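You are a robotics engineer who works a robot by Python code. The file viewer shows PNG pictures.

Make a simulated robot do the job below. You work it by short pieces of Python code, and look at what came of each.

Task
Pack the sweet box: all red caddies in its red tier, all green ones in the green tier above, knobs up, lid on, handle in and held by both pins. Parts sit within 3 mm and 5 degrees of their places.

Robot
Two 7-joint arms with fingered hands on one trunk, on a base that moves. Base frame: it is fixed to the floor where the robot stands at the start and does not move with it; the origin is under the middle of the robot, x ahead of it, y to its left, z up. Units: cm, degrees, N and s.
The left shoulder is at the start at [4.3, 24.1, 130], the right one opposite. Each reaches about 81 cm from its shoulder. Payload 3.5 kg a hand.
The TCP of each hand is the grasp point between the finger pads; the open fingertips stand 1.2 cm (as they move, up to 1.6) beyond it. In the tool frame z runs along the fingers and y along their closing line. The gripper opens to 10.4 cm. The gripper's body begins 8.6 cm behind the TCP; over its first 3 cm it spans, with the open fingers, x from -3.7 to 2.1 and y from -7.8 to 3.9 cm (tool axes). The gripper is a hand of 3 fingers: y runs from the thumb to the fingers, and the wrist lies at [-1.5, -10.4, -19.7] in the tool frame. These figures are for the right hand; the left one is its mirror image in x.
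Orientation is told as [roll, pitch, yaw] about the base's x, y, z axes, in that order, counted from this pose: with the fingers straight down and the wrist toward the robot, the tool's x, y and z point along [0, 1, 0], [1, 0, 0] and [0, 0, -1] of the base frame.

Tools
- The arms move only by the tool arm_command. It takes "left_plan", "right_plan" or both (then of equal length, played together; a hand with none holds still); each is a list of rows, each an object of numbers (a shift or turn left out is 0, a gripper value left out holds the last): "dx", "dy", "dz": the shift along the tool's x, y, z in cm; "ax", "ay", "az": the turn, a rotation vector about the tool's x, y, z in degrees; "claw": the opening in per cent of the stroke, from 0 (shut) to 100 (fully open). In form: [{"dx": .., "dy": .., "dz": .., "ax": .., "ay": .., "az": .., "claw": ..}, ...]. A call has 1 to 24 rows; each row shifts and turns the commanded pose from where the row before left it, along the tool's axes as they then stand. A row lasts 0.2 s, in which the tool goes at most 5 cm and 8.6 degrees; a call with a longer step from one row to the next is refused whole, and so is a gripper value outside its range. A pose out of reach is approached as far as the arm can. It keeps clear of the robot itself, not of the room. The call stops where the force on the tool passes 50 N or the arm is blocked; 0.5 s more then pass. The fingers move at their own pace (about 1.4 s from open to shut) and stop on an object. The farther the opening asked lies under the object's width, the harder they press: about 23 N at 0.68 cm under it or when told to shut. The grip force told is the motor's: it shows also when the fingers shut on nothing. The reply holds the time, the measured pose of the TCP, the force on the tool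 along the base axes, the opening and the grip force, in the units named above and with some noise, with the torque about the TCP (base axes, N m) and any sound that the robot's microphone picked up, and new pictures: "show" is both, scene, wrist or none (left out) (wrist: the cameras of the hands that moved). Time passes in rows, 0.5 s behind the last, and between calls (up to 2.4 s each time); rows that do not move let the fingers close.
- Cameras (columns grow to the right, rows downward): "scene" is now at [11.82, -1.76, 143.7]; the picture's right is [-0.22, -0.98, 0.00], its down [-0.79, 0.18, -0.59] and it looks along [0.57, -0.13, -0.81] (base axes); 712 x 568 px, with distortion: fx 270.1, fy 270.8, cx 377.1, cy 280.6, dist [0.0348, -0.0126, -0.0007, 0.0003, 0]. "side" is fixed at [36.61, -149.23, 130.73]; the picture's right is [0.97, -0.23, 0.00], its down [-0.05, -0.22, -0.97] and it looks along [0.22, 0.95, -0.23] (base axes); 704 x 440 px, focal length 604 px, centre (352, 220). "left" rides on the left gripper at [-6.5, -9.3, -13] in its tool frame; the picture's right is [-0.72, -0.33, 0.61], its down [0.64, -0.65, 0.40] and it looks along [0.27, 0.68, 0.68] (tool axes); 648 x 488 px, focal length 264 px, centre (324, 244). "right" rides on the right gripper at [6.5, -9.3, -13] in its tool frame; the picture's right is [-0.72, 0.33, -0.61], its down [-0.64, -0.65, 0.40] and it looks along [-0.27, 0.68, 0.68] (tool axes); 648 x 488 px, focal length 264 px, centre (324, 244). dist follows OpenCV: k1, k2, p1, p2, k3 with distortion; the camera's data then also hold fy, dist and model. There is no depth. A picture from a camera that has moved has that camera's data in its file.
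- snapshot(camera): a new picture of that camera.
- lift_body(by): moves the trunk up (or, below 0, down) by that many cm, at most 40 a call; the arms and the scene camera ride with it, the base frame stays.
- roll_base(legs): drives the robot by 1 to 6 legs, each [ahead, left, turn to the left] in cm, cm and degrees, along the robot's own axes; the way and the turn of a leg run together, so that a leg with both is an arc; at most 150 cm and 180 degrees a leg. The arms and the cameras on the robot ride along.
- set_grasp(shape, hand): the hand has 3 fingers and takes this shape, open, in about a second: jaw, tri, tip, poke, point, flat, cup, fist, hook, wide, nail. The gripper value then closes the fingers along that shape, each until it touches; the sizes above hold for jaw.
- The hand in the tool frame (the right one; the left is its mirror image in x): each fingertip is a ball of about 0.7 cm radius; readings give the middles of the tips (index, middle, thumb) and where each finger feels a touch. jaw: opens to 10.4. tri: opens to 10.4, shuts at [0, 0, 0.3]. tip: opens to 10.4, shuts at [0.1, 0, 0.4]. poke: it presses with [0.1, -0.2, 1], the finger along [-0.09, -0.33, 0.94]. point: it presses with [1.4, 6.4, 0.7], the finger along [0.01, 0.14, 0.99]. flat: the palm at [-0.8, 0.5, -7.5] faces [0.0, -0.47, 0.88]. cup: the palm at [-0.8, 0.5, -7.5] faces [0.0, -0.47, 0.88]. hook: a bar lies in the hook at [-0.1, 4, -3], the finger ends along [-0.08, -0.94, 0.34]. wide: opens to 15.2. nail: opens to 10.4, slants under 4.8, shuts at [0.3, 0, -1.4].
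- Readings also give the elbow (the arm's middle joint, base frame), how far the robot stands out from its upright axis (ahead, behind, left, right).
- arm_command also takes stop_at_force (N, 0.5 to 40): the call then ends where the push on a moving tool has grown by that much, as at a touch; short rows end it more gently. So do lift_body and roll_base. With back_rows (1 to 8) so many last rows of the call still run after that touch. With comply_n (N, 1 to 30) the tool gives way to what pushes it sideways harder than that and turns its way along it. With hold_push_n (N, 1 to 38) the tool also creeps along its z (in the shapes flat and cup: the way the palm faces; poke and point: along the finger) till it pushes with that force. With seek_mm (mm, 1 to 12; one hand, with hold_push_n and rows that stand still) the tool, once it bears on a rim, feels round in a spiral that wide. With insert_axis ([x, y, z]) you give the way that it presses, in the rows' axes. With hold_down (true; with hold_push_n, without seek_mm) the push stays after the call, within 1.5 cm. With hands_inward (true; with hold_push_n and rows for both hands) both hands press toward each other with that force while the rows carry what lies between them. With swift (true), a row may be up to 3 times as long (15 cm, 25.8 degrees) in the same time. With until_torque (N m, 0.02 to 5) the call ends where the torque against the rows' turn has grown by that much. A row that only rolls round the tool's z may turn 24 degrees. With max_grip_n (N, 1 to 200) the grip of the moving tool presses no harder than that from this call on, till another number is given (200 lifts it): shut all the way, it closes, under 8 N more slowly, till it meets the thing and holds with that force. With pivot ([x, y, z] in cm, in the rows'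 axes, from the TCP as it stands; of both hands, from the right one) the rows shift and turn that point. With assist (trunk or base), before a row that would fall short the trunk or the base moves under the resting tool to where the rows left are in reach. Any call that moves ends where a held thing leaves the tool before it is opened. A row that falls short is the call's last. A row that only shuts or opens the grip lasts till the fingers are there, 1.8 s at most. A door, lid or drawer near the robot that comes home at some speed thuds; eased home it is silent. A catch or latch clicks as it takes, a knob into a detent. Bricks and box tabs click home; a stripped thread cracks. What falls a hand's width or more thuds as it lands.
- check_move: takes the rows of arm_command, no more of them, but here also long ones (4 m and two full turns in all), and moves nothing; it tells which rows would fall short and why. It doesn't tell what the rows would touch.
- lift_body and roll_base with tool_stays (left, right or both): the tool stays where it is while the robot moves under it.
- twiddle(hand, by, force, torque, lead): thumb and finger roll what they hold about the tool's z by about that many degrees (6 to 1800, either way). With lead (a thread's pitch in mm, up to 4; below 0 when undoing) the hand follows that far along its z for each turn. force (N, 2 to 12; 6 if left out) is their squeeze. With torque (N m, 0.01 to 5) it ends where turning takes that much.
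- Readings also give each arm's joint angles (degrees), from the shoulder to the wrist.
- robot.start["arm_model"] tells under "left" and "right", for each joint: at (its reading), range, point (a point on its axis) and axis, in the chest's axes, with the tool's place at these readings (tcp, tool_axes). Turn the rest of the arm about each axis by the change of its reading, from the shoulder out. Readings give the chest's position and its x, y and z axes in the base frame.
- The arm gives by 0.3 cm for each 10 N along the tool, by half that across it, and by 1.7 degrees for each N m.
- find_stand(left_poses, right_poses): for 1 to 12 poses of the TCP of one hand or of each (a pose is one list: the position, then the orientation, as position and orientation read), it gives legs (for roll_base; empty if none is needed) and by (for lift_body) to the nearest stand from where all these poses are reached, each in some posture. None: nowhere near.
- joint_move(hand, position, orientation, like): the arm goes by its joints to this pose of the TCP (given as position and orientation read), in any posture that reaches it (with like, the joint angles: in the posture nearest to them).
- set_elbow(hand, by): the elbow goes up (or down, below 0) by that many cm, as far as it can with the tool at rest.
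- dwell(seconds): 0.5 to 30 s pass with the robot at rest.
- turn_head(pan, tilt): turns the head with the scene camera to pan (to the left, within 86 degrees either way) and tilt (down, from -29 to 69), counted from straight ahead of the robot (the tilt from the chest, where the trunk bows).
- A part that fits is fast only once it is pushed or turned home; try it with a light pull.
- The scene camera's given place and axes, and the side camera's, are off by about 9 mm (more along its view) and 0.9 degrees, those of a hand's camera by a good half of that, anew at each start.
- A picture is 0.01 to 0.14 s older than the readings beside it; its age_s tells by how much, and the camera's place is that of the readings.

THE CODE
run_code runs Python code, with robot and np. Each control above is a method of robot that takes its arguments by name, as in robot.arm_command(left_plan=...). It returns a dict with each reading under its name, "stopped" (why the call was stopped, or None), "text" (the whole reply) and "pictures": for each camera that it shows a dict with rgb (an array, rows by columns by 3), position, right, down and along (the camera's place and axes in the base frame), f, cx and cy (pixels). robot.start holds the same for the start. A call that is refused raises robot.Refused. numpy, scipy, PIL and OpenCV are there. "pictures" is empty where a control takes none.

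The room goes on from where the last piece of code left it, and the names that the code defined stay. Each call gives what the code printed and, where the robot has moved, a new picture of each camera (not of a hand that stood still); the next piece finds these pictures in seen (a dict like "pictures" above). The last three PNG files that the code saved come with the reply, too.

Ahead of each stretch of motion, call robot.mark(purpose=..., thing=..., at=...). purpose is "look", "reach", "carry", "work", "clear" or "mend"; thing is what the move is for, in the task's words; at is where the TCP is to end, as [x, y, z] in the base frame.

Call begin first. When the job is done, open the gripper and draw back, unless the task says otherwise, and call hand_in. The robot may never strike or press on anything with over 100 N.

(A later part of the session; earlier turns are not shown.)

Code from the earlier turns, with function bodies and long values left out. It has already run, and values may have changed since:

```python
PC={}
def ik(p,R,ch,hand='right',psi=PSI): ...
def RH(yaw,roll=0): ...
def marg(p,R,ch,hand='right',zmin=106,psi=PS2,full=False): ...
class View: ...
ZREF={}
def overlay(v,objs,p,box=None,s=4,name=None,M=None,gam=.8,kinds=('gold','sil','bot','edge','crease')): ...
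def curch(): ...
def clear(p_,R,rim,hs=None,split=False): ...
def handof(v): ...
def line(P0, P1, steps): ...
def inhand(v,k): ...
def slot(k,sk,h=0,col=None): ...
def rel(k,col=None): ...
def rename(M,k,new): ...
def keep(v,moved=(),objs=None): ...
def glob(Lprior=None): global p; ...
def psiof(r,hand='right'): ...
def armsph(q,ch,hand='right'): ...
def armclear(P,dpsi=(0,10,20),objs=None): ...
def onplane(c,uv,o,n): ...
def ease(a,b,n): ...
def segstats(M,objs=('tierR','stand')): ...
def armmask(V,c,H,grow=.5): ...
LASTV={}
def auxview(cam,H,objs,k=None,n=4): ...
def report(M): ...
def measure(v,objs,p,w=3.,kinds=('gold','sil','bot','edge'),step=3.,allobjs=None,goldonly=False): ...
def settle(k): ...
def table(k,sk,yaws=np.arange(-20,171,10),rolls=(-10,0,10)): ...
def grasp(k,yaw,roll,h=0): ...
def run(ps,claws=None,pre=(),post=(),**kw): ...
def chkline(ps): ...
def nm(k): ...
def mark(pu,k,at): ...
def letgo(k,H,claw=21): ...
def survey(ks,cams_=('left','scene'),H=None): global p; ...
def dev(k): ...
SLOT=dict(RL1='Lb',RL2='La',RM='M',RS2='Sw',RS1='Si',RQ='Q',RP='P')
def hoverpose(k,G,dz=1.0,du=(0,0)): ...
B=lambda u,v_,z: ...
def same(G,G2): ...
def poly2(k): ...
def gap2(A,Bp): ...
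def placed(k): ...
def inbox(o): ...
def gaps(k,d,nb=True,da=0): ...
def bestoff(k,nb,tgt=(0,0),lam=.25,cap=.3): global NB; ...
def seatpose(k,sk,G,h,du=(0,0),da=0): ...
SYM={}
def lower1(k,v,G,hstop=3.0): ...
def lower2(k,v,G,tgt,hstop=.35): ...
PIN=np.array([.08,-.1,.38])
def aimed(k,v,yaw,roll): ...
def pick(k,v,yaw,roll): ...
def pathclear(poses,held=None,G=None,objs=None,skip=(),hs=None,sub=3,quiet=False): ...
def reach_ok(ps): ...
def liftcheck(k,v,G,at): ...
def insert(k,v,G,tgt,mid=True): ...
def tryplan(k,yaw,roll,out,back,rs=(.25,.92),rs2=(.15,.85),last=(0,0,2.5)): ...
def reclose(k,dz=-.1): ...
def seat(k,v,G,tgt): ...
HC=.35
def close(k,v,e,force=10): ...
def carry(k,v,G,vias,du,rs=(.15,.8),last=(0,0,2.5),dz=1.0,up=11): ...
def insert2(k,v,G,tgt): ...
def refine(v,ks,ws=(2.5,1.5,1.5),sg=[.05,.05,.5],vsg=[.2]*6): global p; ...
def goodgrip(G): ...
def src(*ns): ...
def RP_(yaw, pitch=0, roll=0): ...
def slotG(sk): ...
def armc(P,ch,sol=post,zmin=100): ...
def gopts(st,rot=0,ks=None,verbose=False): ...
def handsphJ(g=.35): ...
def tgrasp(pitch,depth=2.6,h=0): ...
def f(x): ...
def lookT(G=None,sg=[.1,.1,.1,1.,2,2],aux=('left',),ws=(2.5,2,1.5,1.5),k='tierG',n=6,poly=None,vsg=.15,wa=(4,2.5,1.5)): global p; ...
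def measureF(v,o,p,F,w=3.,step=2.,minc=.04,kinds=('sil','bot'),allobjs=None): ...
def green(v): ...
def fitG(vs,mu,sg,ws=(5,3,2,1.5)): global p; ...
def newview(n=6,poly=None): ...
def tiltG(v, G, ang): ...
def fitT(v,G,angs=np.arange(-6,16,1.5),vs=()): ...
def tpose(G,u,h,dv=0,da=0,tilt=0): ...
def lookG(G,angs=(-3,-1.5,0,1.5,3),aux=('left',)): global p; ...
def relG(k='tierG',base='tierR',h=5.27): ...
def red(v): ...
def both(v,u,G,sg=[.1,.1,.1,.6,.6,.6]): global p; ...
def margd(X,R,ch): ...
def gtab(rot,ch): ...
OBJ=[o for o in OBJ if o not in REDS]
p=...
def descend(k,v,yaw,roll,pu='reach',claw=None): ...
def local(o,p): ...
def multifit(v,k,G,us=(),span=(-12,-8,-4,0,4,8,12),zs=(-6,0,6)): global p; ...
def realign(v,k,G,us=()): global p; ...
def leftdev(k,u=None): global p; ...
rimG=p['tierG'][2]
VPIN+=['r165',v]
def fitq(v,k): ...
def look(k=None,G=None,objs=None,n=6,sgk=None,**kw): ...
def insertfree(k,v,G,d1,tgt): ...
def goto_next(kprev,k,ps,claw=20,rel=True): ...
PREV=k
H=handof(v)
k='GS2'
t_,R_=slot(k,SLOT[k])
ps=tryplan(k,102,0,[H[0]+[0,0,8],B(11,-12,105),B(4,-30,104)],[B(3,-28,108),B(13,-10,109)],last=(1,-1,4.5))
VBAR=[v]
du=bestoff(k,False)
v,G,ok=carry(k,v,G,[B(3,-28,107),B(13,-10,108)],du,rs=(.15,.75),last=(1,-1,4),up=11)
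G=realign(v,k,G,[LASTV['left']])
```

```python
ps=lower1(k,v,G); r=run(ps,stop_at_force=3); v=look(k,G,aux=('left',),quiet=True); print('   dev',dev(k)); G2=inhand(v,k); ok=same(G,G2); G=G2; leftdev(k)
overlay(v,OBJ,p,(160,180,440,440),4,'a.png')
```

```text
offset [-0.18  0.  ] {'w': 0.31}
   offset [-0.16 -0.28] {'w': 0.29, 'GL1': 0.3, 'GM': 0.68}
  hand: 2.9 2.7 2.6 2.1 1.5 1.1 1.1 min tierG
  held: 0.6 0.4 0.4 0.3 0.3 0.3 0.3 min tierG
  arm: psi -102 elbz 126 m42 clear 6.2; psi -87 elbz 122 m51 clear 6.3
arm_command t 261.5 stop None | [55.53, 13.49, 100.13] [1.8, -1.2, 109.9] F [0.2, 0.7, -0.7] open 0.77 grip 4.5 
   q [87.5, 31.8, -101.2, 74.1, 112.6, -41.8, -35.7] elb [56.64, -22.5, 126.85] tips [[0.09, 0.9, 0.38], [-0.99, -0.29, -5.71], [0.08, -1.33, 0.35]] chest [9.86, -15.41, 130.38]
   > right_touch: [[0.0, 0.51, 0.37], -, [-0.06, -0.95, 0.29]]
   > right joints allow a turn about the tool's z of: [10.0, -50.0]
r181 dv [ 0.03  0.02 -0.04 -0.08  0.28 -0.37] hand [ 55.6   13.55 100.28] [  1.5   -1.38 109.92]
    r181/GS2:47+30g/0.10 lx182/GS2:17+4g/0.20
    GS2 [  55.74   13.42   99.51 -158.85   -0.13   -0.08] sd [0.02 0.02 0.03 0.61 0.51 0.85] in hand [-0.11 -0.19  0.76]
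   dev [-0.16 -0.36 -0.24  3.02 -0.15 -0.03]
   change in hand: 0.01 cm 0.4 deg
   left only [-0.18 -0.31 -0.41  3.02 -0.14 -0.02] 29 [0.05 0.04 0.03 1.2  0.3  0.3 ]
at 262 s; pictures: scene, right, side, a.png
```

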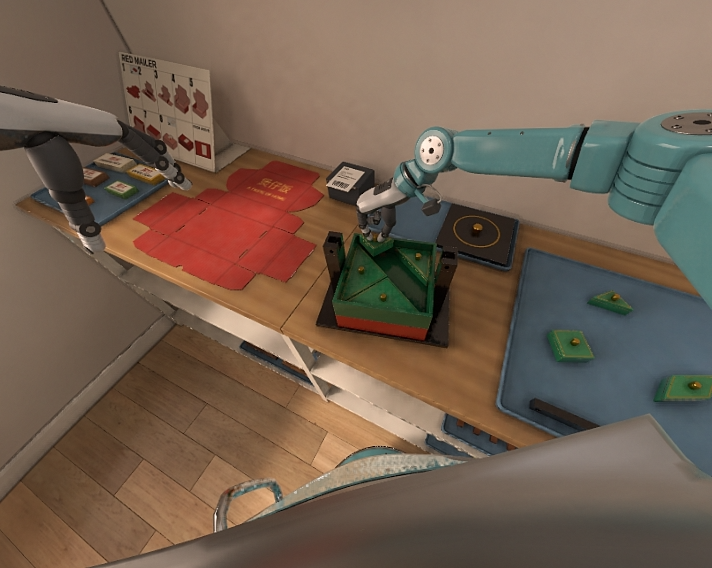

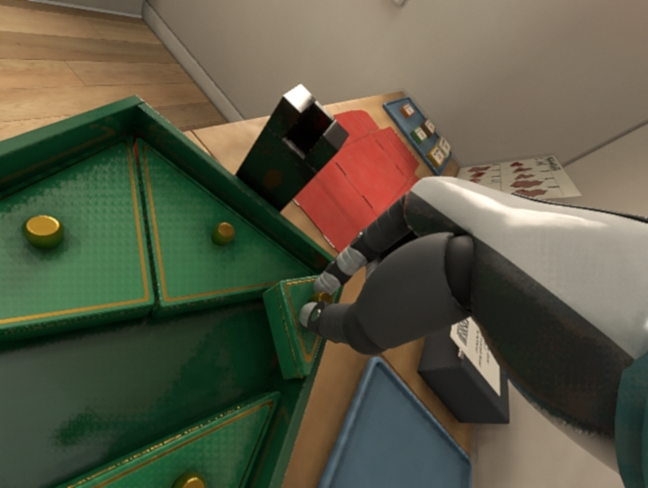

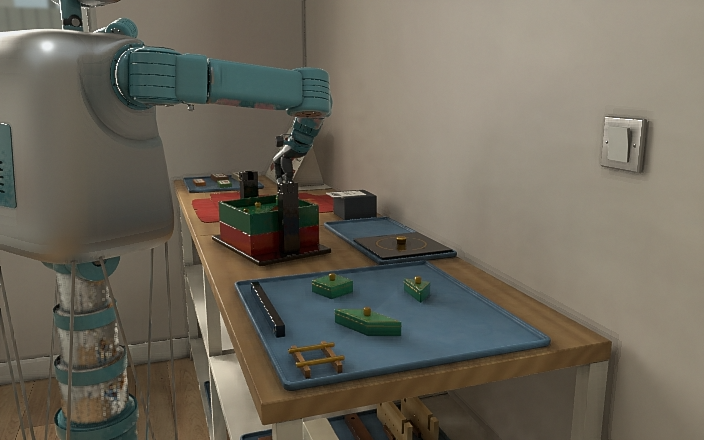

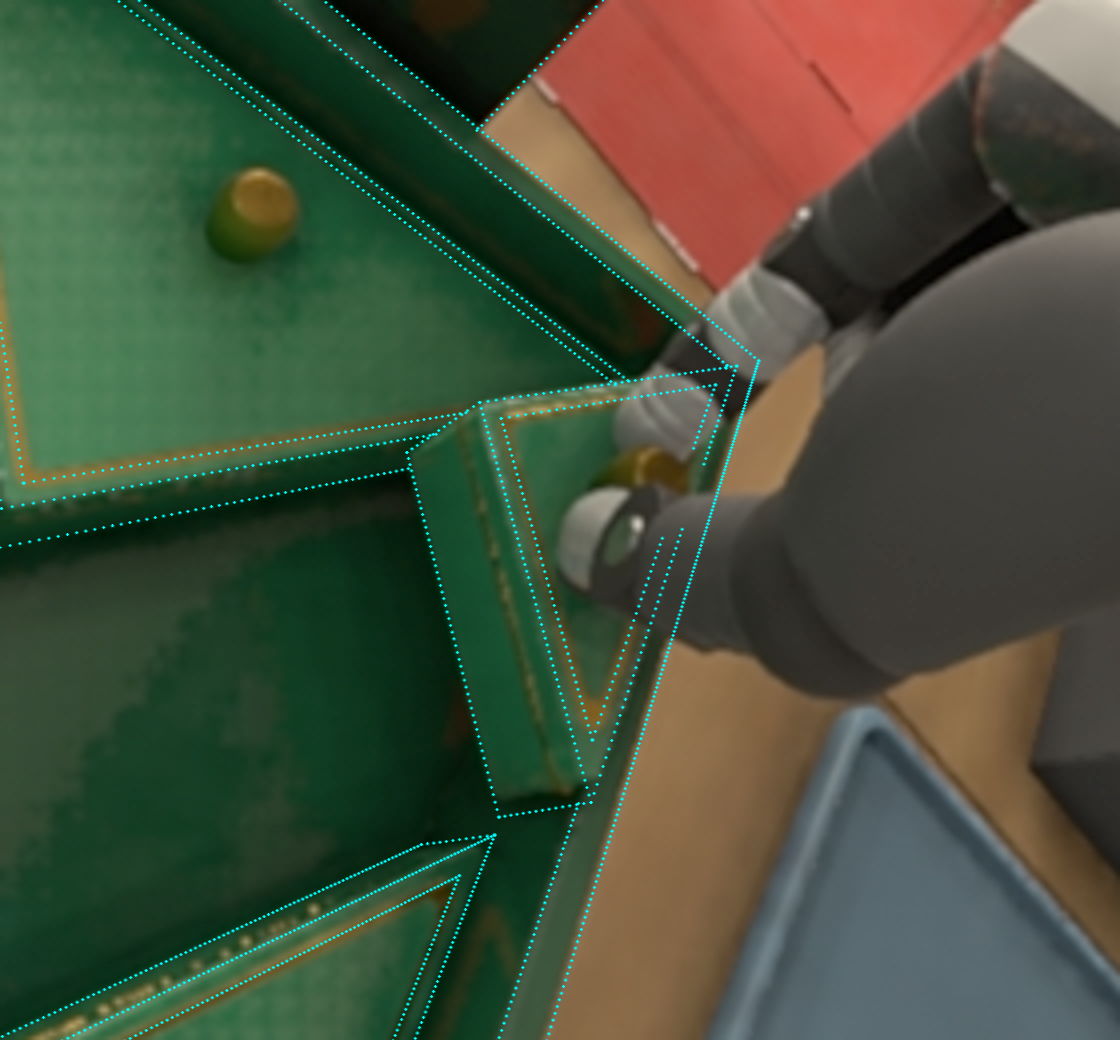

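```python
v,G,ok=insert2(k,v,G,(.03,.02)); print(ok); leftdev(k)
overlay(v,OBJ,p,(160,180,440,440),3,'a.png')
if ok:
    H=handof(v); k2='GP'
    for sy in (0,180):
        SYM['GP']=sy; t_,R_=slot(k2,SLOT[k2]); d=(np.degrees(np.arctan2(R_[1,0],R_[0,0]))+sy-p[k2][2]+180)%360-180; print('sym',sy,'turn',d)
    for ro in (-12,-6,0,6): print(ro,' '.join('%d:%.1f/%.1f(%d)'%(y,*np.min([clear(t_+[0,0,HC+dz]-RH(y,ro)@PIN,RH(y,ro),rimG,split=True) for dz in (0,2,4,6)],0),margd(t_+[0,0,5],RH(y,ro),curch())) for y in range(20,71,5)))
```

```text
offset [-0.16 -0.28] {'w': 0.29, 'GL1': 0.3, 'GM': 0.68}
  arm: psi -99 elbz 125 m45 clear 6.5; psi -84 elbz 122 m50 clear 6.6
arm_command t 263.3 stop None | [55.59, 13.87, 97.4] [1.8, -1.3, 110.4] F [0.7, 0.9, -0.4] open 0.77 grip 4.5 
   q [85.4, 29.7, -102.3, 70.4, 114.8, -40.1, -39.8] elb [56.54, -21.84, 125.46] tips [[0.09, 0.9, 0.38], [-0.99, -0.29, -5.71], [0.08, -1.33, 0.35]] chest [9.88, -15.46, 130.25]
   > right_touch: [[0.01, 0.44, 0.36], -, [-0.01, -0.89, 0.28]]
   > right joints allow a turn about the tool's z of: [10.0, -40.0]
r183 dv [ 0.07 -0.05  0.05  0.01  0.27 -0.28] hand [55.65 13.97 97.55] [  1.49  -1.43 110.4 ]
    r183/GS2:51+31g/0.17 lx184/GS2:5+3g/0.16
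    GS2 [  55.79   13.85   96.79 -158.43    0.45   -0.32] sd [0.01 0.02 0.04 0.63 0.52 0.88] in hand [-0.11 -0.18  0.76]
   dev [ 0.04  0.03  0.17  0.3   0.31 -0.46]
   change in hand: 0.01 cm 0.6 deg
arm_command t 264.8 stop stopped in row 5 (right hand): the force on the tool changed by as much as was asked; the commanded pose now lies on the row's line, as far along as the tool got | [55.56, 14.01, 97.21] [2.1, -1.2, 110.0] F [0.4, -0.6, 0.3] open 0.79 grip 4.6 
   q [85.0, 29.6, -102.2, 70.1, 114.7, -40.0, -39.6] elb [56.34, -21.69, 125.15] tips [[0.09, 0.9, 0.38], [-0.95, -0.35, -5.64], [-0.03, -1.45, 0.25]] chest [9.87, -15.48, 130.25]
   > right_touch: [[-0.12, 0.55, 0.46], -, [0.03, -0.93, 0.27]]
   > right joints allow a turn about the tool's z of: [10.0, -40.0]
   > stopped in row 5 (right hand): the force on the tool changed by as much as was asked; the commanded pose now lies on the row's line, as far along as the tool got
r185 dv [-0.01 -0.    0.   -0.02  0.2  -0.21] hand [55.62 13.96 97.3 ] [  1.78  -1.33 110.1 ]
    r185/GS2:38+33g/0.13 lx186/GS2:4+3g/0.07
    GS2 [  55.77   13.85   96.55 -158.53    0.29   -0.17] sd [0.01 0.02 0.04 0.44 0.45 0.53] in hand [-0.12 -0.17  0.74]
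   dev [ 0.02  0.04  0.08  0.06  0.21 -0.26]
True
   left only [ 0.01  0.06  0.31  0.06  0.21 -0.27] 10 [0.08 0.05 0.03 1.55 0.3  0.3 ]
sym 0 turn -99.99590449860756
sym 180 turn 80.00409550139244
-12 20:1.2/1.4(10) 25:1.5/1.4(12) 30:1.8/1.3(15) 35:1.9/1.2(18) 40:2.0/1.0(16) 45:2.1/0.9(15) 50:2.1/0.8(14) 55:2.0/0.7(13) 60:1.9/0.5(13) 65:1.7/0.4(12) 70:1.6/0.2(12)
-6 20:0.8/1.1(14) 25:1.1/1.2(17) 30:1.4/1.2(16) 35:1.4/1.2(15) 40:1.4/1.0(14) 45:1.3/0.9(14) 50:1.3/0.7(13) 55:1.2/0.5(13) 60:1.2/0.4(13) 65:1.2/0.2(13) 70:1.1/0.1(14)
0 20:0.2/0.8(16) 25:0.4/0.9(15) 30:0.5/0.9(14) 35:0.5/1.0(13) 40:0.5/0.8(13) 45:0.5/0.7(13) 50:0.5/0.5(13) 55:0.5/0.3(13) 60:0.5/0.2(14) 65:0.5/0.1(15) 70:0.6/-0.0(16)
6 20:-0.7/0.5(13) 25:-0.6/0.6(12) 30:-0.5/0.6(12) 35:-0.3/0.6(12) 40:-0.3/0.6(12) 45:-0.2/0.4(12) 50:-0.2/0.3(13) 55:-0.1/0.2(14) 60:-0.0/0.0(15) 65:-0.0/-0.1(16) 70:0.0/-0.2(18)
at 265 s; pictures: scene, right, side, a.png
```

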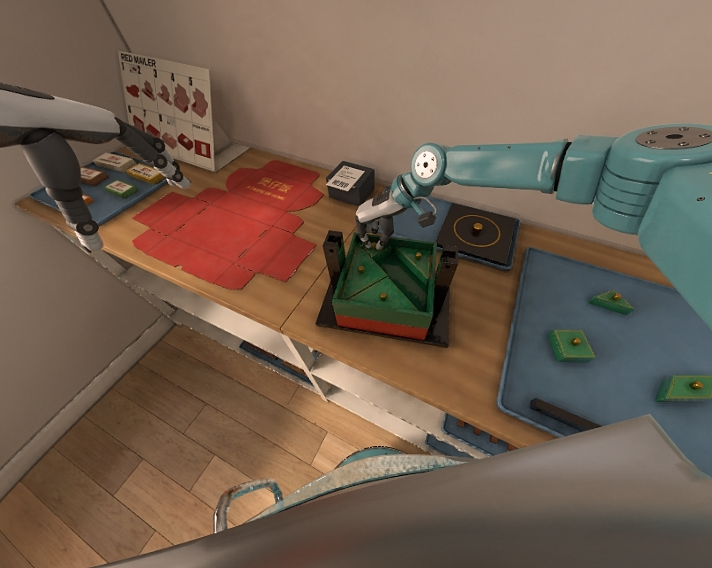

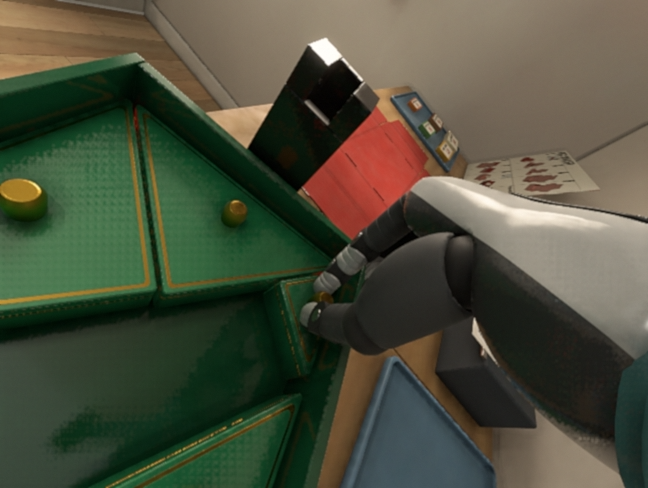

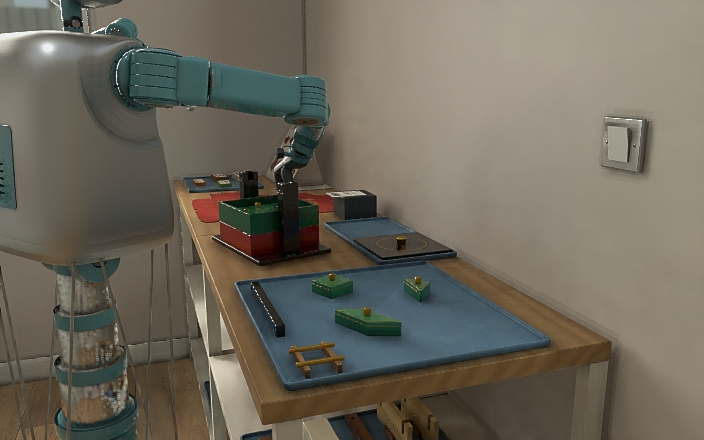

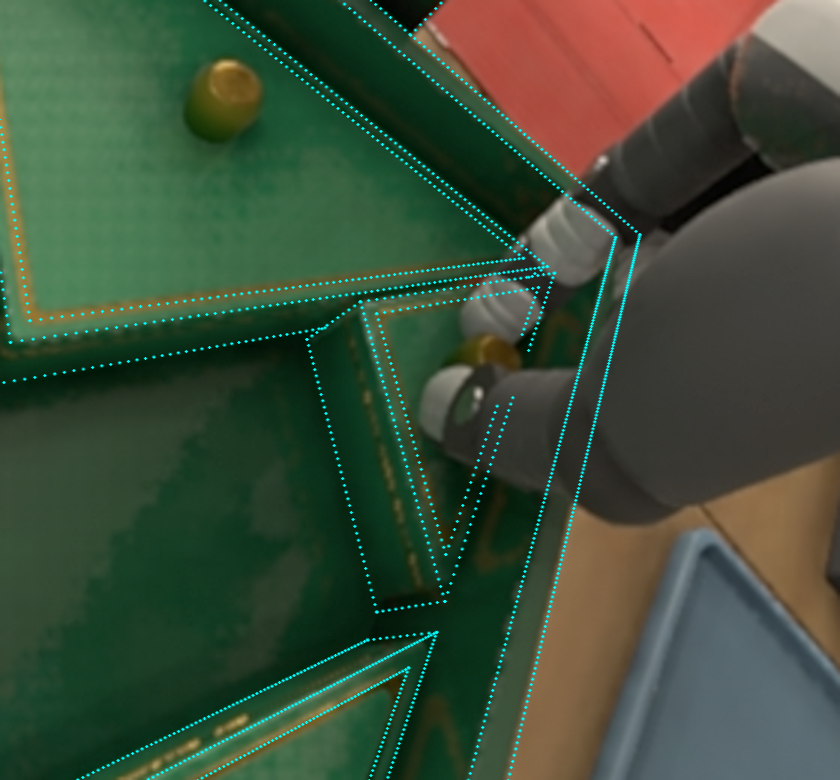

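```python
settle(k); PREV=k; H=handof(v); k='GP'; PP={}
for sy,yw in [(0,135),(180,-45)]:
    SYM['GP']=sy; print('---',sy)
    ps=tryplan(k,yw,-7,[H[0]+[0,0,8],B(11,-8,105),B(8,-32,104)],[B(6,-32,110),B(6,-10,113)],last=(0,2.5,6),rs=(.2,.92)); PP[sy]=ps
    print([int(margd(*P_,curch())) for P_ in ps]); print([int(marg(*P_,curch(),zmin=100)) for P_ in ps])
    for ps_ in (-100,-115,-130): 
        o=ik(*grasp(k,yw,-7),curch(),'right',np.radians([ps_])); print(ps_,o[0][0,0],o[1][0,0])
```

```text
--- 0
22
  hand: 0.1 0.5 0.9 3.4 5.3 5.2 5.0 5.0 5.1 5.5 8.8 11.0 10.5 9.9 9.3 8.4 7.9 7.8 8.7 9.3 10.3 min GL1
  place [50.87 -0.23 97.23] [-7.  0. 35.] [1.58 1.17]
24
  hand: 10.3 10.5 9.9 9.4 9.8 10.1 11.4 12.9 13.9 14.8 15.6 14.7 11.6 8.9 6.7 5.0 5.2 5.2 3.8 2.9 2.4 1.8 1.6 min stand
  held: 9.0 8.9 8.3 6.8 6.6 7.8 9.2 10.7 11.7 12.6 13.4 13.1 10.4 7.8 5.9 3.3 3.0 2.9 1.6 1.6 1.9 1.3 1.0 min tierG
  all: every row is in reach
[49, 50, 52, 55, 56, 54, 52, 49, 51, 50, 49, 46, 43, 39, 29, 23, 20, 17, 14, 13, 16, 17]
[49, 50, 52, 55, 51, 46, 42, 37, 35, 31, 27, 25, 22, 19, 19, 19, 20, 17, 15, 16, 16, 16]
-100 [ -47.7    68.93   31.13   57.24  118.82  -90.39 -147.14] 18.303180784219563
-115 [ -58.73   74.94   28.31   57.24  132.05  -84.32 -151.46] 7.272548394761287
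-130 [ -75.15   80.99   31.06   57.24  145.89  -79.43 -157.13] -9.147364050732108
--- 180
30
  hand: 0.1 0.5 0.9 3.2 5.2 5.2 5.1 4.9 4.7 5.5 6.7 6.7 8.5 10.9 11.7 11.1 10.8 10.6 10.3 10.0 9.6 9.2 8.7 7.9 7.9 8.2 9.2 9.9 10.0 min GL1
  place [50.87 -0.23 97.23] [-7.  0. 35.] [1.58 1.17]
22
  hand: 9.4 9.8 10.0 10.2 9.8 10.2 11.6 13.1 12.6 12.5 13.1 11.2 8.4 5.2 5.2 5.2 3.9 3.0 2.4 1.8 1.6 min stand
  held: 9.0 8.9 8.3 6.6 6.6 8.0 9.4 10.8 12.0 13.1 14.1 11.8 7.6 3.3 3.0 3.0 1.7 1.5 1.9 1.3 1.0 min tierG
  all: every row is in reach
[49, 50, 52, 55, 57, 54, 56, 52, 47, 42, 37, 33, 29, 26, 23, 20, 18, 16, 14, 13, 12, 12, 12, 12, 13, 16, 16, 15, 15, 15]
[49, 50, 52, 55, 52, 46, 43, 40, 38, 37, 37, 33, 29, 26, 23, 20, 18, 16, 14, 13, 12, 12, 12, 12, 13, 15, 16, 20, 23, 24]
-100 [-70.2   56.25  41.69 114.93  26.33 -74.38 101.8 ] -4.200848327966213
-115 [-87.77  64.95  48.3  114.93  29.81 -68.21 113.96] -21.774855487921243
-130 [-115.68   71.79   65.58  114.93   31.92  -61.49  126.34] -49.684528621521096
at 265 s; pictures: scene, side
```

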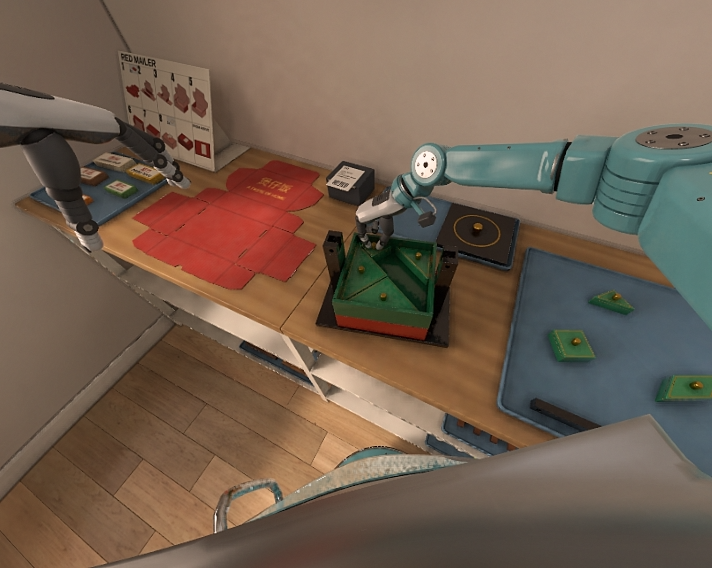

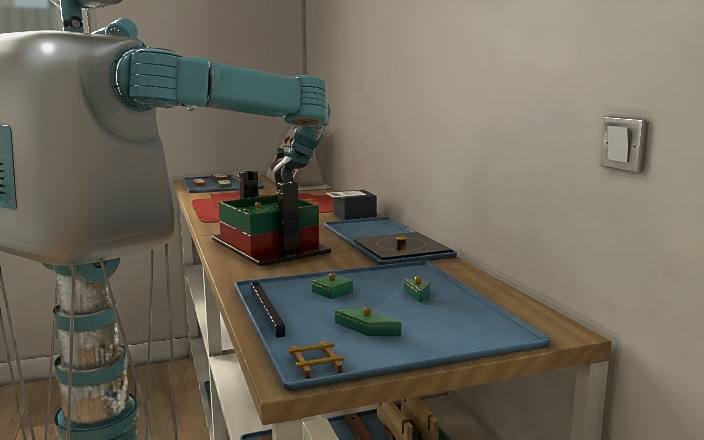

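```python
SYM['GP']=0; ps=tryplan(k,134,-7,[H[0]+[0,0,8],B(11,-8,105),B(8,-32,104)],[B(6,-32,110),B(6,-10,113)],last=(0,2.5,6),rs=(.2,.92))
v=goto_next(PREV,k,ps); v,G=pick(k,v,134,-7)
if G is not None: goodgrip(G); overlay(v,OBJ,p,(0,60,520,488),2,'a.png')
```

```text
22
  hand: 0.1 0.5 0.9 3.4 5.3 5.2 5.0 5.0 5.1 5.5 8.8 11.0 10.5 9.9 9.3 8.4 7.9 7.8 8.7 9.3 10.3 min GL1
  place [50.87 -0.23 97.23] [-7.  0. 34.] [1.56 1.2 ]
24
  hand: 10.3 10.5 9.9 9.4 9.8 10.1 11.4 12.9 13.9 14.8 15.6 14.7 11.6 8.9 6.7 5.0 5.2 5.2 3.8 2.9 2.3 1.8 1.6 min stand
  held: 9.0 8.9 8.3 6.8 6.6 7.8 9.2 10.7 11.7 12.6 13.4 13.1 10.4 7.8 5.9 3.3 3.0 2.9 1.6 1.6 1.9 1.3 1.0 min tierG
  all: every row is in reach
   opened 2.26 None
arm_command t 273.2 stop None | [61.44, -52.71, 93.75] [-6.6, 0.3, 133.8] F [1.6, 0.1, -0.7] open 2.77 grip 0.0 
   q [79.9, 102.8, -121.0, 64.0, 144.4, -80.1, -152.9] elb [45.22, -56.12, 129.31] tips [[0.01, 2.08, 0.39], [-0.91, -0.42, -4.68], [-0.01, -2.19, 0.31]] chest [9.86, -15.3, 130.08]
   > right joints allow a turn about the tool's z of: [150.0, -50.0]
r187 dv [ 0.09  0.02  0.06 -0.05 -0.09 -0.  ] hand [ 61.5  -52.65  93.94] [ -6.5    0.34 133.89]
    r187/GP:68+67g/0.10
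    GP [ 61.75 -52.68 121.3 ] sd [0.01 0.01 0.11] in hand [ 0.31 -0.18  4.09]
    lx188/GL2:54+50g/0.13 lx188/GL1:35+34g/0.14 lx188/GM:55+8g/0.07 lx188/GS2:15+6g/0.12 sx189/GL2:30+10g/0.14 sx189/GL1:32+9g/0.19 sx189/GM:31+6g/0.07 sx189/GS2:12+0g/0.34
    GL2 [-0.1   0.08  0.24 -0.   -0.    0.  ] sd [0.01 0.02 0.19]
    GL1 [ 0.01 -0.04  0.38 -0.   -0.    0.  ] sd [0.02 0.02 0.23]
    GM [ 0.08  0.09 -0.4  -0.   -0.    0.  ] sd [0.03 0.04 0.53]
    GS2 [ 0.05  0.04  0.2  -0.   -0.    0.  ] sd [0.06 0.04 0.97]
   hover error [-0.21 -0.06  0.56] samples 136
arm_command t 276.0 stop stopped in row 8 (right hand): the force on the tool changed by as much as was asked; the commanded pose now lies on the row's line, as far along as the tool got | [61.8, -52.65, 90.31] [-7.0, -0.2, 134.1] F [0.0, -0.7, 1.7] open 2.78 grip 0.0 
   q [78.4, 93.6, -135.4, 55.7, 159.9, -76.6, -163.4] elb [48.43, -53.88, 128.39] tips [[-0.01, 1.98, 0.34], [-0.91, -0.42, -4.68], [-0.01, -2.19, 0.31]] chest [9.82, -15.39, 130.6]
   > right_touch: [[0.33, 2.22, 1.23], -, -]
   > right joints allow a turn about the tool's z of: [150.0, -30.0]
   > stopped in row 8 (right hand): the force on the tool changed by as much as was asked; the commanded pose now lies on the row's line, as far along as the tool got
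r190 dv [ 0.19 -0.    0.14  0.   -0.15  0.02] hand [ 61.84 -52.47  90.65] [ -7.1  -0.2 134.1]
    r190/GP:75+62g/0.11
    GP [ 61.75 -52.68 121.24] sd [0.01 0.01 0.11] in hand [ 0.31 -0.09  0.77]
   pinch error (tool axes) [0.19 0.01 0.05]
arm_command t 276.9 stop None | [61.61, -52.62, 90.55] [-7.1, -0.3, 134.1] F [-1.2, 0.5, 5.5] open 1.24 grip 0.0 
   q [78.4, 94.0, -135.2, 56.0, 159.6, -76.6, -163.4] elb [48.42, -53.88, 128.72] tips [[0.11, 1.31, 0.47], [-0.91, -0.42, -4.68], [0.02, -1.61, 0.32]] chest [9.8, -15.37, 130.61]
   > right_touch: [[0.23, 1.46, 1.23], -, [0.02, -0.88, 0.22]]
   > right joints allow a turn about the tool's z of: [150.0, -30.0]
arm_command t 278.1 stop None | [61.68, -52.66, 90.4] [-7.0, -0.2, 134.1] F [0.14, 0.11, 0.66] open 0.95 grip 10.0 
   q [78.4, 94.0, -135.1, 56.1, 159.4, -76.4, -163.3] elb [48.42, -53.88, 128.72] tips [[0.12, 0.78, 0.48], [-0.79, -0.38, -5.45], [0.0, -1.5, 0.33]] chest [9.83, -15.4, 130.6]
   > right_touch: [[0.23, 0.56, 0.54], -, [0.02, -1.0, 0.28]]
   > right joints allow a turn about the tool's z of: [150.0, -30.0]
    [ 61.76 -52.84  89.84 122.15  -0.24  -0.26] in hand [ 0.19 -0.25  0.81]
   grip ok True [ 0.15 -0.25  0.46]
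at 278 s; pictures: scene, right, side, a.png
```

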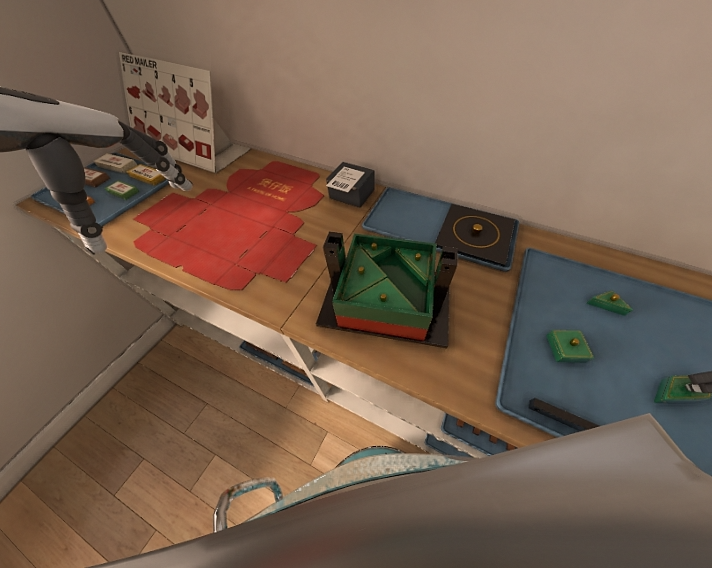

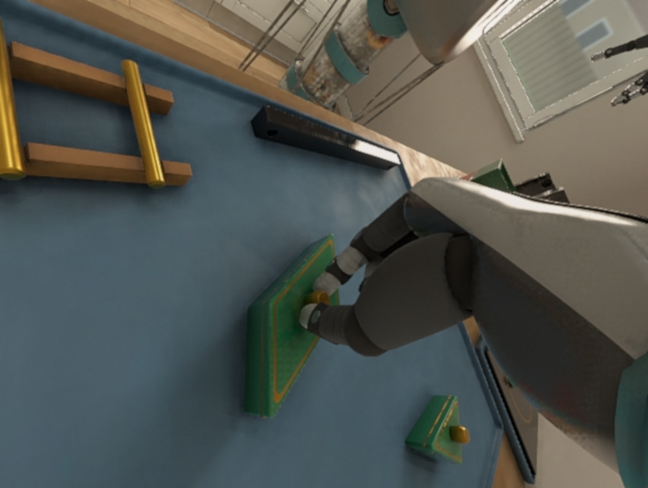

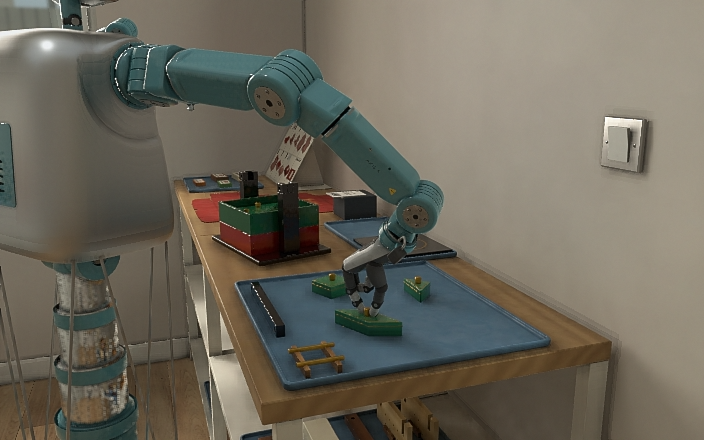

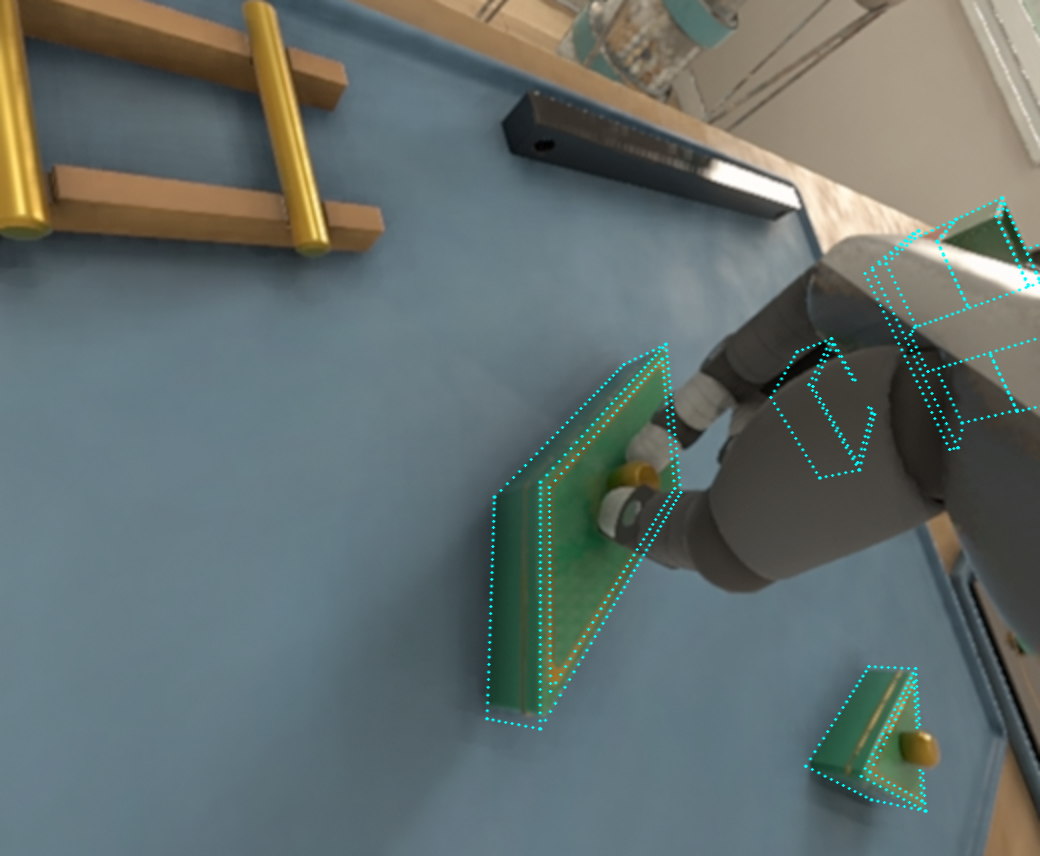

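```python
VPIN+=['r187','r190',v]; VBAR+=['r187','r190',v]
v,G,ok=liftcheck(k,v,G,seatpose(k,SLOT[k],G,0)[0]); VPIN.append(v); VBAR.append(v)
if ok:
    du=bestoff(k,False)
    v,G,ok=carry(k,v,G,[B(6,-32,111),B(5,-10,113.5)],du,rs=(.1,.8),last=(0,3.2,7),up=7); print(ok)
    if ok: G=realign(v,k,G,[LASTV['left']]); leftdev(k)
    overlay(v,OBJ,p,(60,120,500,488),2.6,'a.png')
```

```text
arm_command t 279.4 stop None | [61.62, -52.69, 95.21] [-7.0, -0.1, 134.1] F [0.3, 0.8, -0.2] open 0.95 grip 10.3 
   q [79.6, 103.1, -119.1, 63.6, 143.8, -81.8, -152.5] elb [45.37, -56.44, 130.31] tips [[0.12, 0.78, 0.48], [-0.75, -0.3, -5.81], [0.0, -1.5, 0.33]] chest [9.84, -15.41, 130.6]
   > right_touch: [[0.14, 0.49, 0.5], -, [-0.02, -1.0, 0.43]]
   > right joints allow a turn about the tool's z of: [150.0, -50.0]
r192 dv [ 0.13 -0.02  0.03  0.01  0.04  0.  ] hand [ 61.82 -52.59  95.42] [ -7.06  -0.25 134.16]
    r192/GP:89+63g/0.13
    GP [ 61.93 -52.82  94.58 122.78   0.16  -0.48] sd [0.01 0.03 0.05 0.23 0.36 0.37] in hand [ 0.18 -0.24  0.82]
   change in hand: 0.02 cm 0.7 deg
   offset [0.   0.16] {'w': 0.3}
23
  hand: 10.7 10.4 10.5 10.5 11.0 12.2 13.6 14.6 15.6 16.4 15.1 12.0 9.1 6.8 5.8 5.9 5.8 4.7 3.6 2.6 1.9 1.7 min stand
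  held: 9.3 8.9 7.6 7.6 8.6 9.8 11.2 12.3 13.2 14.1 13.7 10.9 7.9 5.8 3.6 3.6 3.5 2.4 2.1 2.2 1.5 1.0 min tierG
arm_command t 284.3 stop None | [50.78, -0.12, 102.84] [-6.6, -0.5, 32.6] F [-0.1, 0.1, -0.8] open 0.88 grip 10.8 
   q [71.0, 41.5, -82.5, 128.3, 34.5, -102.4, 88.1] elb [56.88, -28.38, 121.44] tips [[0.08, 0.94, 0.44], [-0.75, -0.3, -5.81], [0.16, -1.46, 0.28]] chest [9.85, -15.52, 130.45]
   > right_touch: [[0.22, 0.52, 0.49], -, [0.08, -0.94, 0.18]]
   > right joints allow a turn about the tool's z of: [80.0, -250.0]
r193 dv [ 0.08  0.08 -0.02 -0.06  0.02 -0.28] hand [ 50.96  -0.23 103.04] [-6.88 -0.48 32.78]
    r193/GP:105+71g/0.17 lx194/GP:60+42g/0.11
    GP [ 50.7   -0.2  102.17  17.41   0.57   0.25] sd [0.02 0.01 0.02 0.18 0.28 0.25] in hand [ 0.26 -0.21  0.84]
   dev [-0.05  0.08 -3.98  5.68  0.62  0.02]
   change in hand: 0.09 cm 4.1 deg
True
    r193/GL2:129+112g/0.13 r193/GL1:114+161g/0.13 r193/GS1:9+3g/0.32 r193/GM:40+18g/0.14 r193/GS2:29+21g/0.21 r193/stand:70+0g/0.62 r193/tierG:384+0g/0.59 r193/tierR:127+0g/0.12
    r193/GP:105+71g/0.19 lx194/GP:60+42g/0.13
   dv [ 0.12  0.1  -0.01 -0.06 -0.07 -0.23] dev [-0.04  0.06 -3.97  5.66  0.69  0.07]
   left only [-0.04  0.08 -4.08  5.67  0.6   0.02] 153 [0.04 0.02 0.03 0.33 0.27 0.26]
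at 284 s; pictures: scene, right, side, a.png
```

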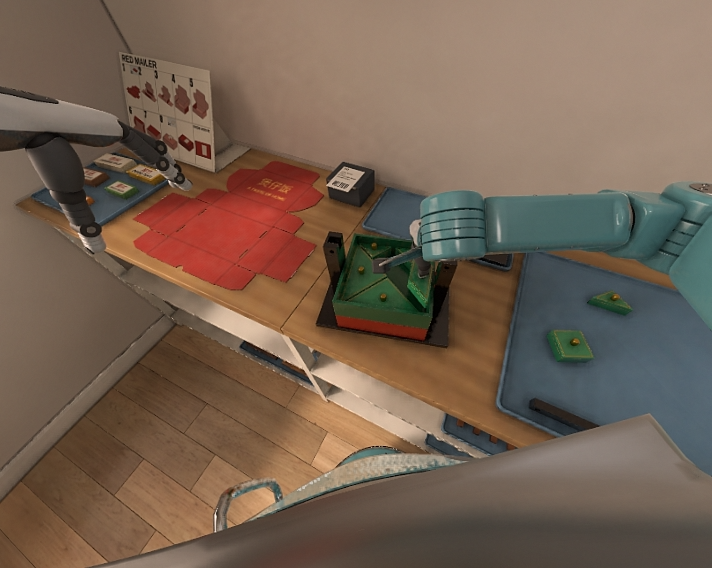

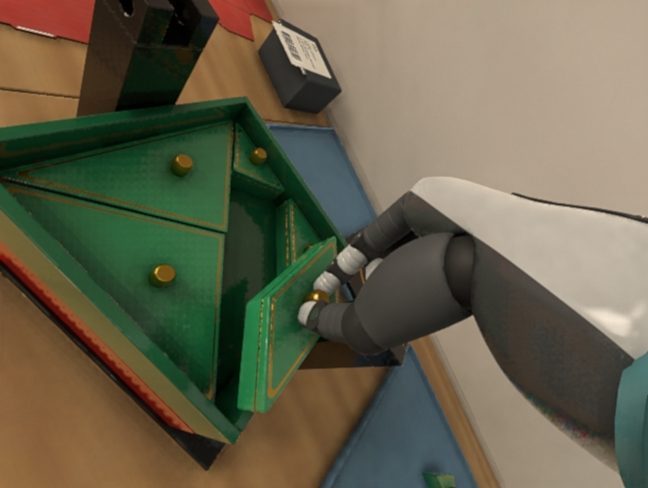

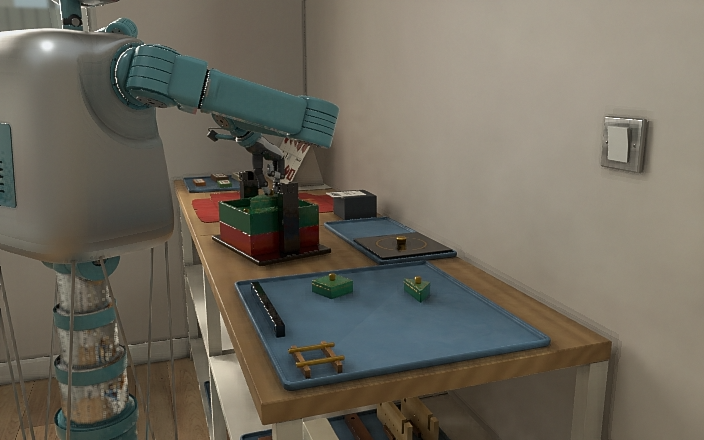

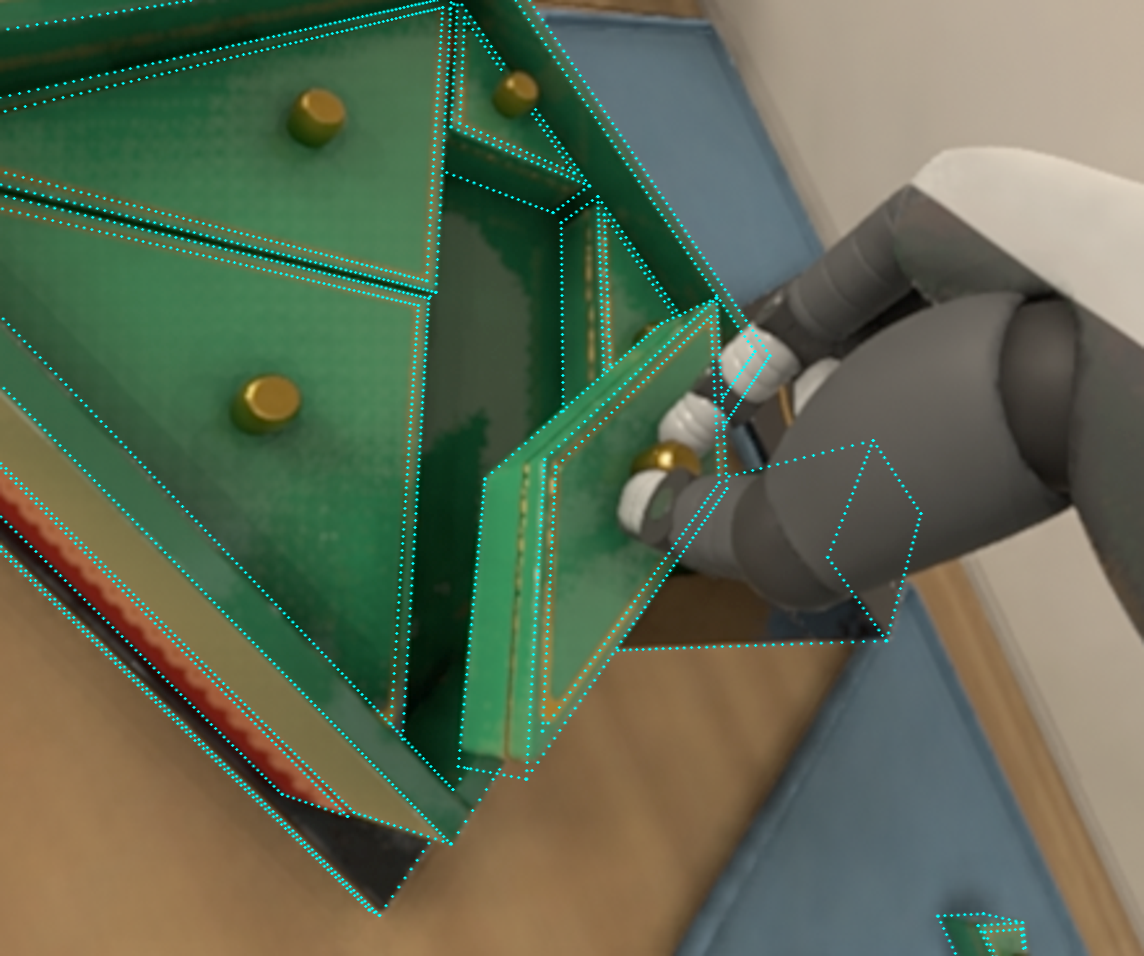

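```python
refine(v,placed(k)); G=inhand(v,k)
H=handof(v); d2=bestoff(k,True); S=lambda h,d:seatpose(k,SLOT[k],G,h,d); d1=d2+[.05,.08]
ps=[H]+line(H,S(5.15,d1),[.15,.5,.85,1])+[S(4.7,d1),S(4.1,d1),S(3.5,d2),S(3.05,d2)]; pathclear(ps,k,G); armclear(S(0,d2),(0,15))
r=run(ps,stop_at_force=3); v=look(k,G,aux=('left',),quiet=True); print('   dev',dev(k)); G2=inhand(v,k); ok=same(G,G2); G=G2; refine(v,placed(k)); G=inhand(v,k); leftdev(k)
q=dev(k); bestoff(k,True); print(gaps(k,q[:2],True,q[2]))
overlay(v,OBJ,p,(120,140,440,460),3.4,'a.png')
```

```text
GL2[-0.04  0.13  0.31] GL1[0.03 0.02 0.31] GM[ 0.08  0.11 -0.12] GS2[0.08 0.04 0.07]
   offset [0.06 0.14] {'w': 0.28, 'GL2': 0.28, 'GM': 0.27}
  hand: 1.6 1.6 1.7 1.8 1.8 1.7 1.2 1.2 min tierG
  held: 0.9 0.7 0.5 0.4 0.4 0.4 0.3 0.3 min tierG
  arm: psi -80 elbz 119 m19 clear 7.4; psi -65 elbz 113 m15 clear 5.5
arm_command t 286.4 stop None | [51.02, -0.12, 100.18] [-7.2, -0.5, 36.7] F [-0.1, 0.1, -1.3] open 0.98 grip 10.3 
   q [69.4, 42.6, -86.3, 126.8, 30.5, -96.4, 85.8] elb [56.42, -29.29, 120.92] tips [[0.08, 0.94, 0.44], [-0.75, -0.3, -5.81], [0.14, -1.41, 0.21]] chest [9.86, -15.5, 130.43]
   > right_touch: [[0.16, 0.58, 0.27], -, [0.12, -0.84, 0.17]]
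   > right joints allow a turn about the tool's z of: [80.0, -250.0]
r195 dv [ 0.02 -0.    0.11 -0.2  -0.27 -0.29] hand [ 51.17  -0.12 100.27] [-7.36 -0.24 36.74]
    r195/GP:104+72g/0.18 lx196/GP:60+36g/0.24
    GP [50.94 -0.15 99.44 22.89 -1.04  1.74] sd [0.02 0.01 0.02 0.21 0.31 0.25] in hand [ 0.22 -0.2   0.81]
   dev [ 0.2   0.03  1.5   2.95 -0.34  2.  ]
   change in hand: 0.06 cm 2.4 deg
   GL2[-0.03  0.13  0.3 ] GL1[0.05 0.02 0.25] GM[0.09 0.11 0.02] GS2[0.09 0.03 0.11]
   left only [ 0.18  0.07  1.17  2.96 -0.41  1.98] 145 [0.03 0.03 0.03 0.36 0.27 0.27]
   offset [0.06 0.14] {'w': 0.28, 'GL2': 0.27, 'GM': 0.28}
{'w': np.float64(0.012811600439921023), 'GL2': np.float64(0.47731050996118835), 'GL1': np.float64(4.786885553444143), 'GM': np.float64(0.12099944776416294), 'GS2': np.float64(6.855692172804069)}
at 286 s; pictures: scene, right, side, a.png
```

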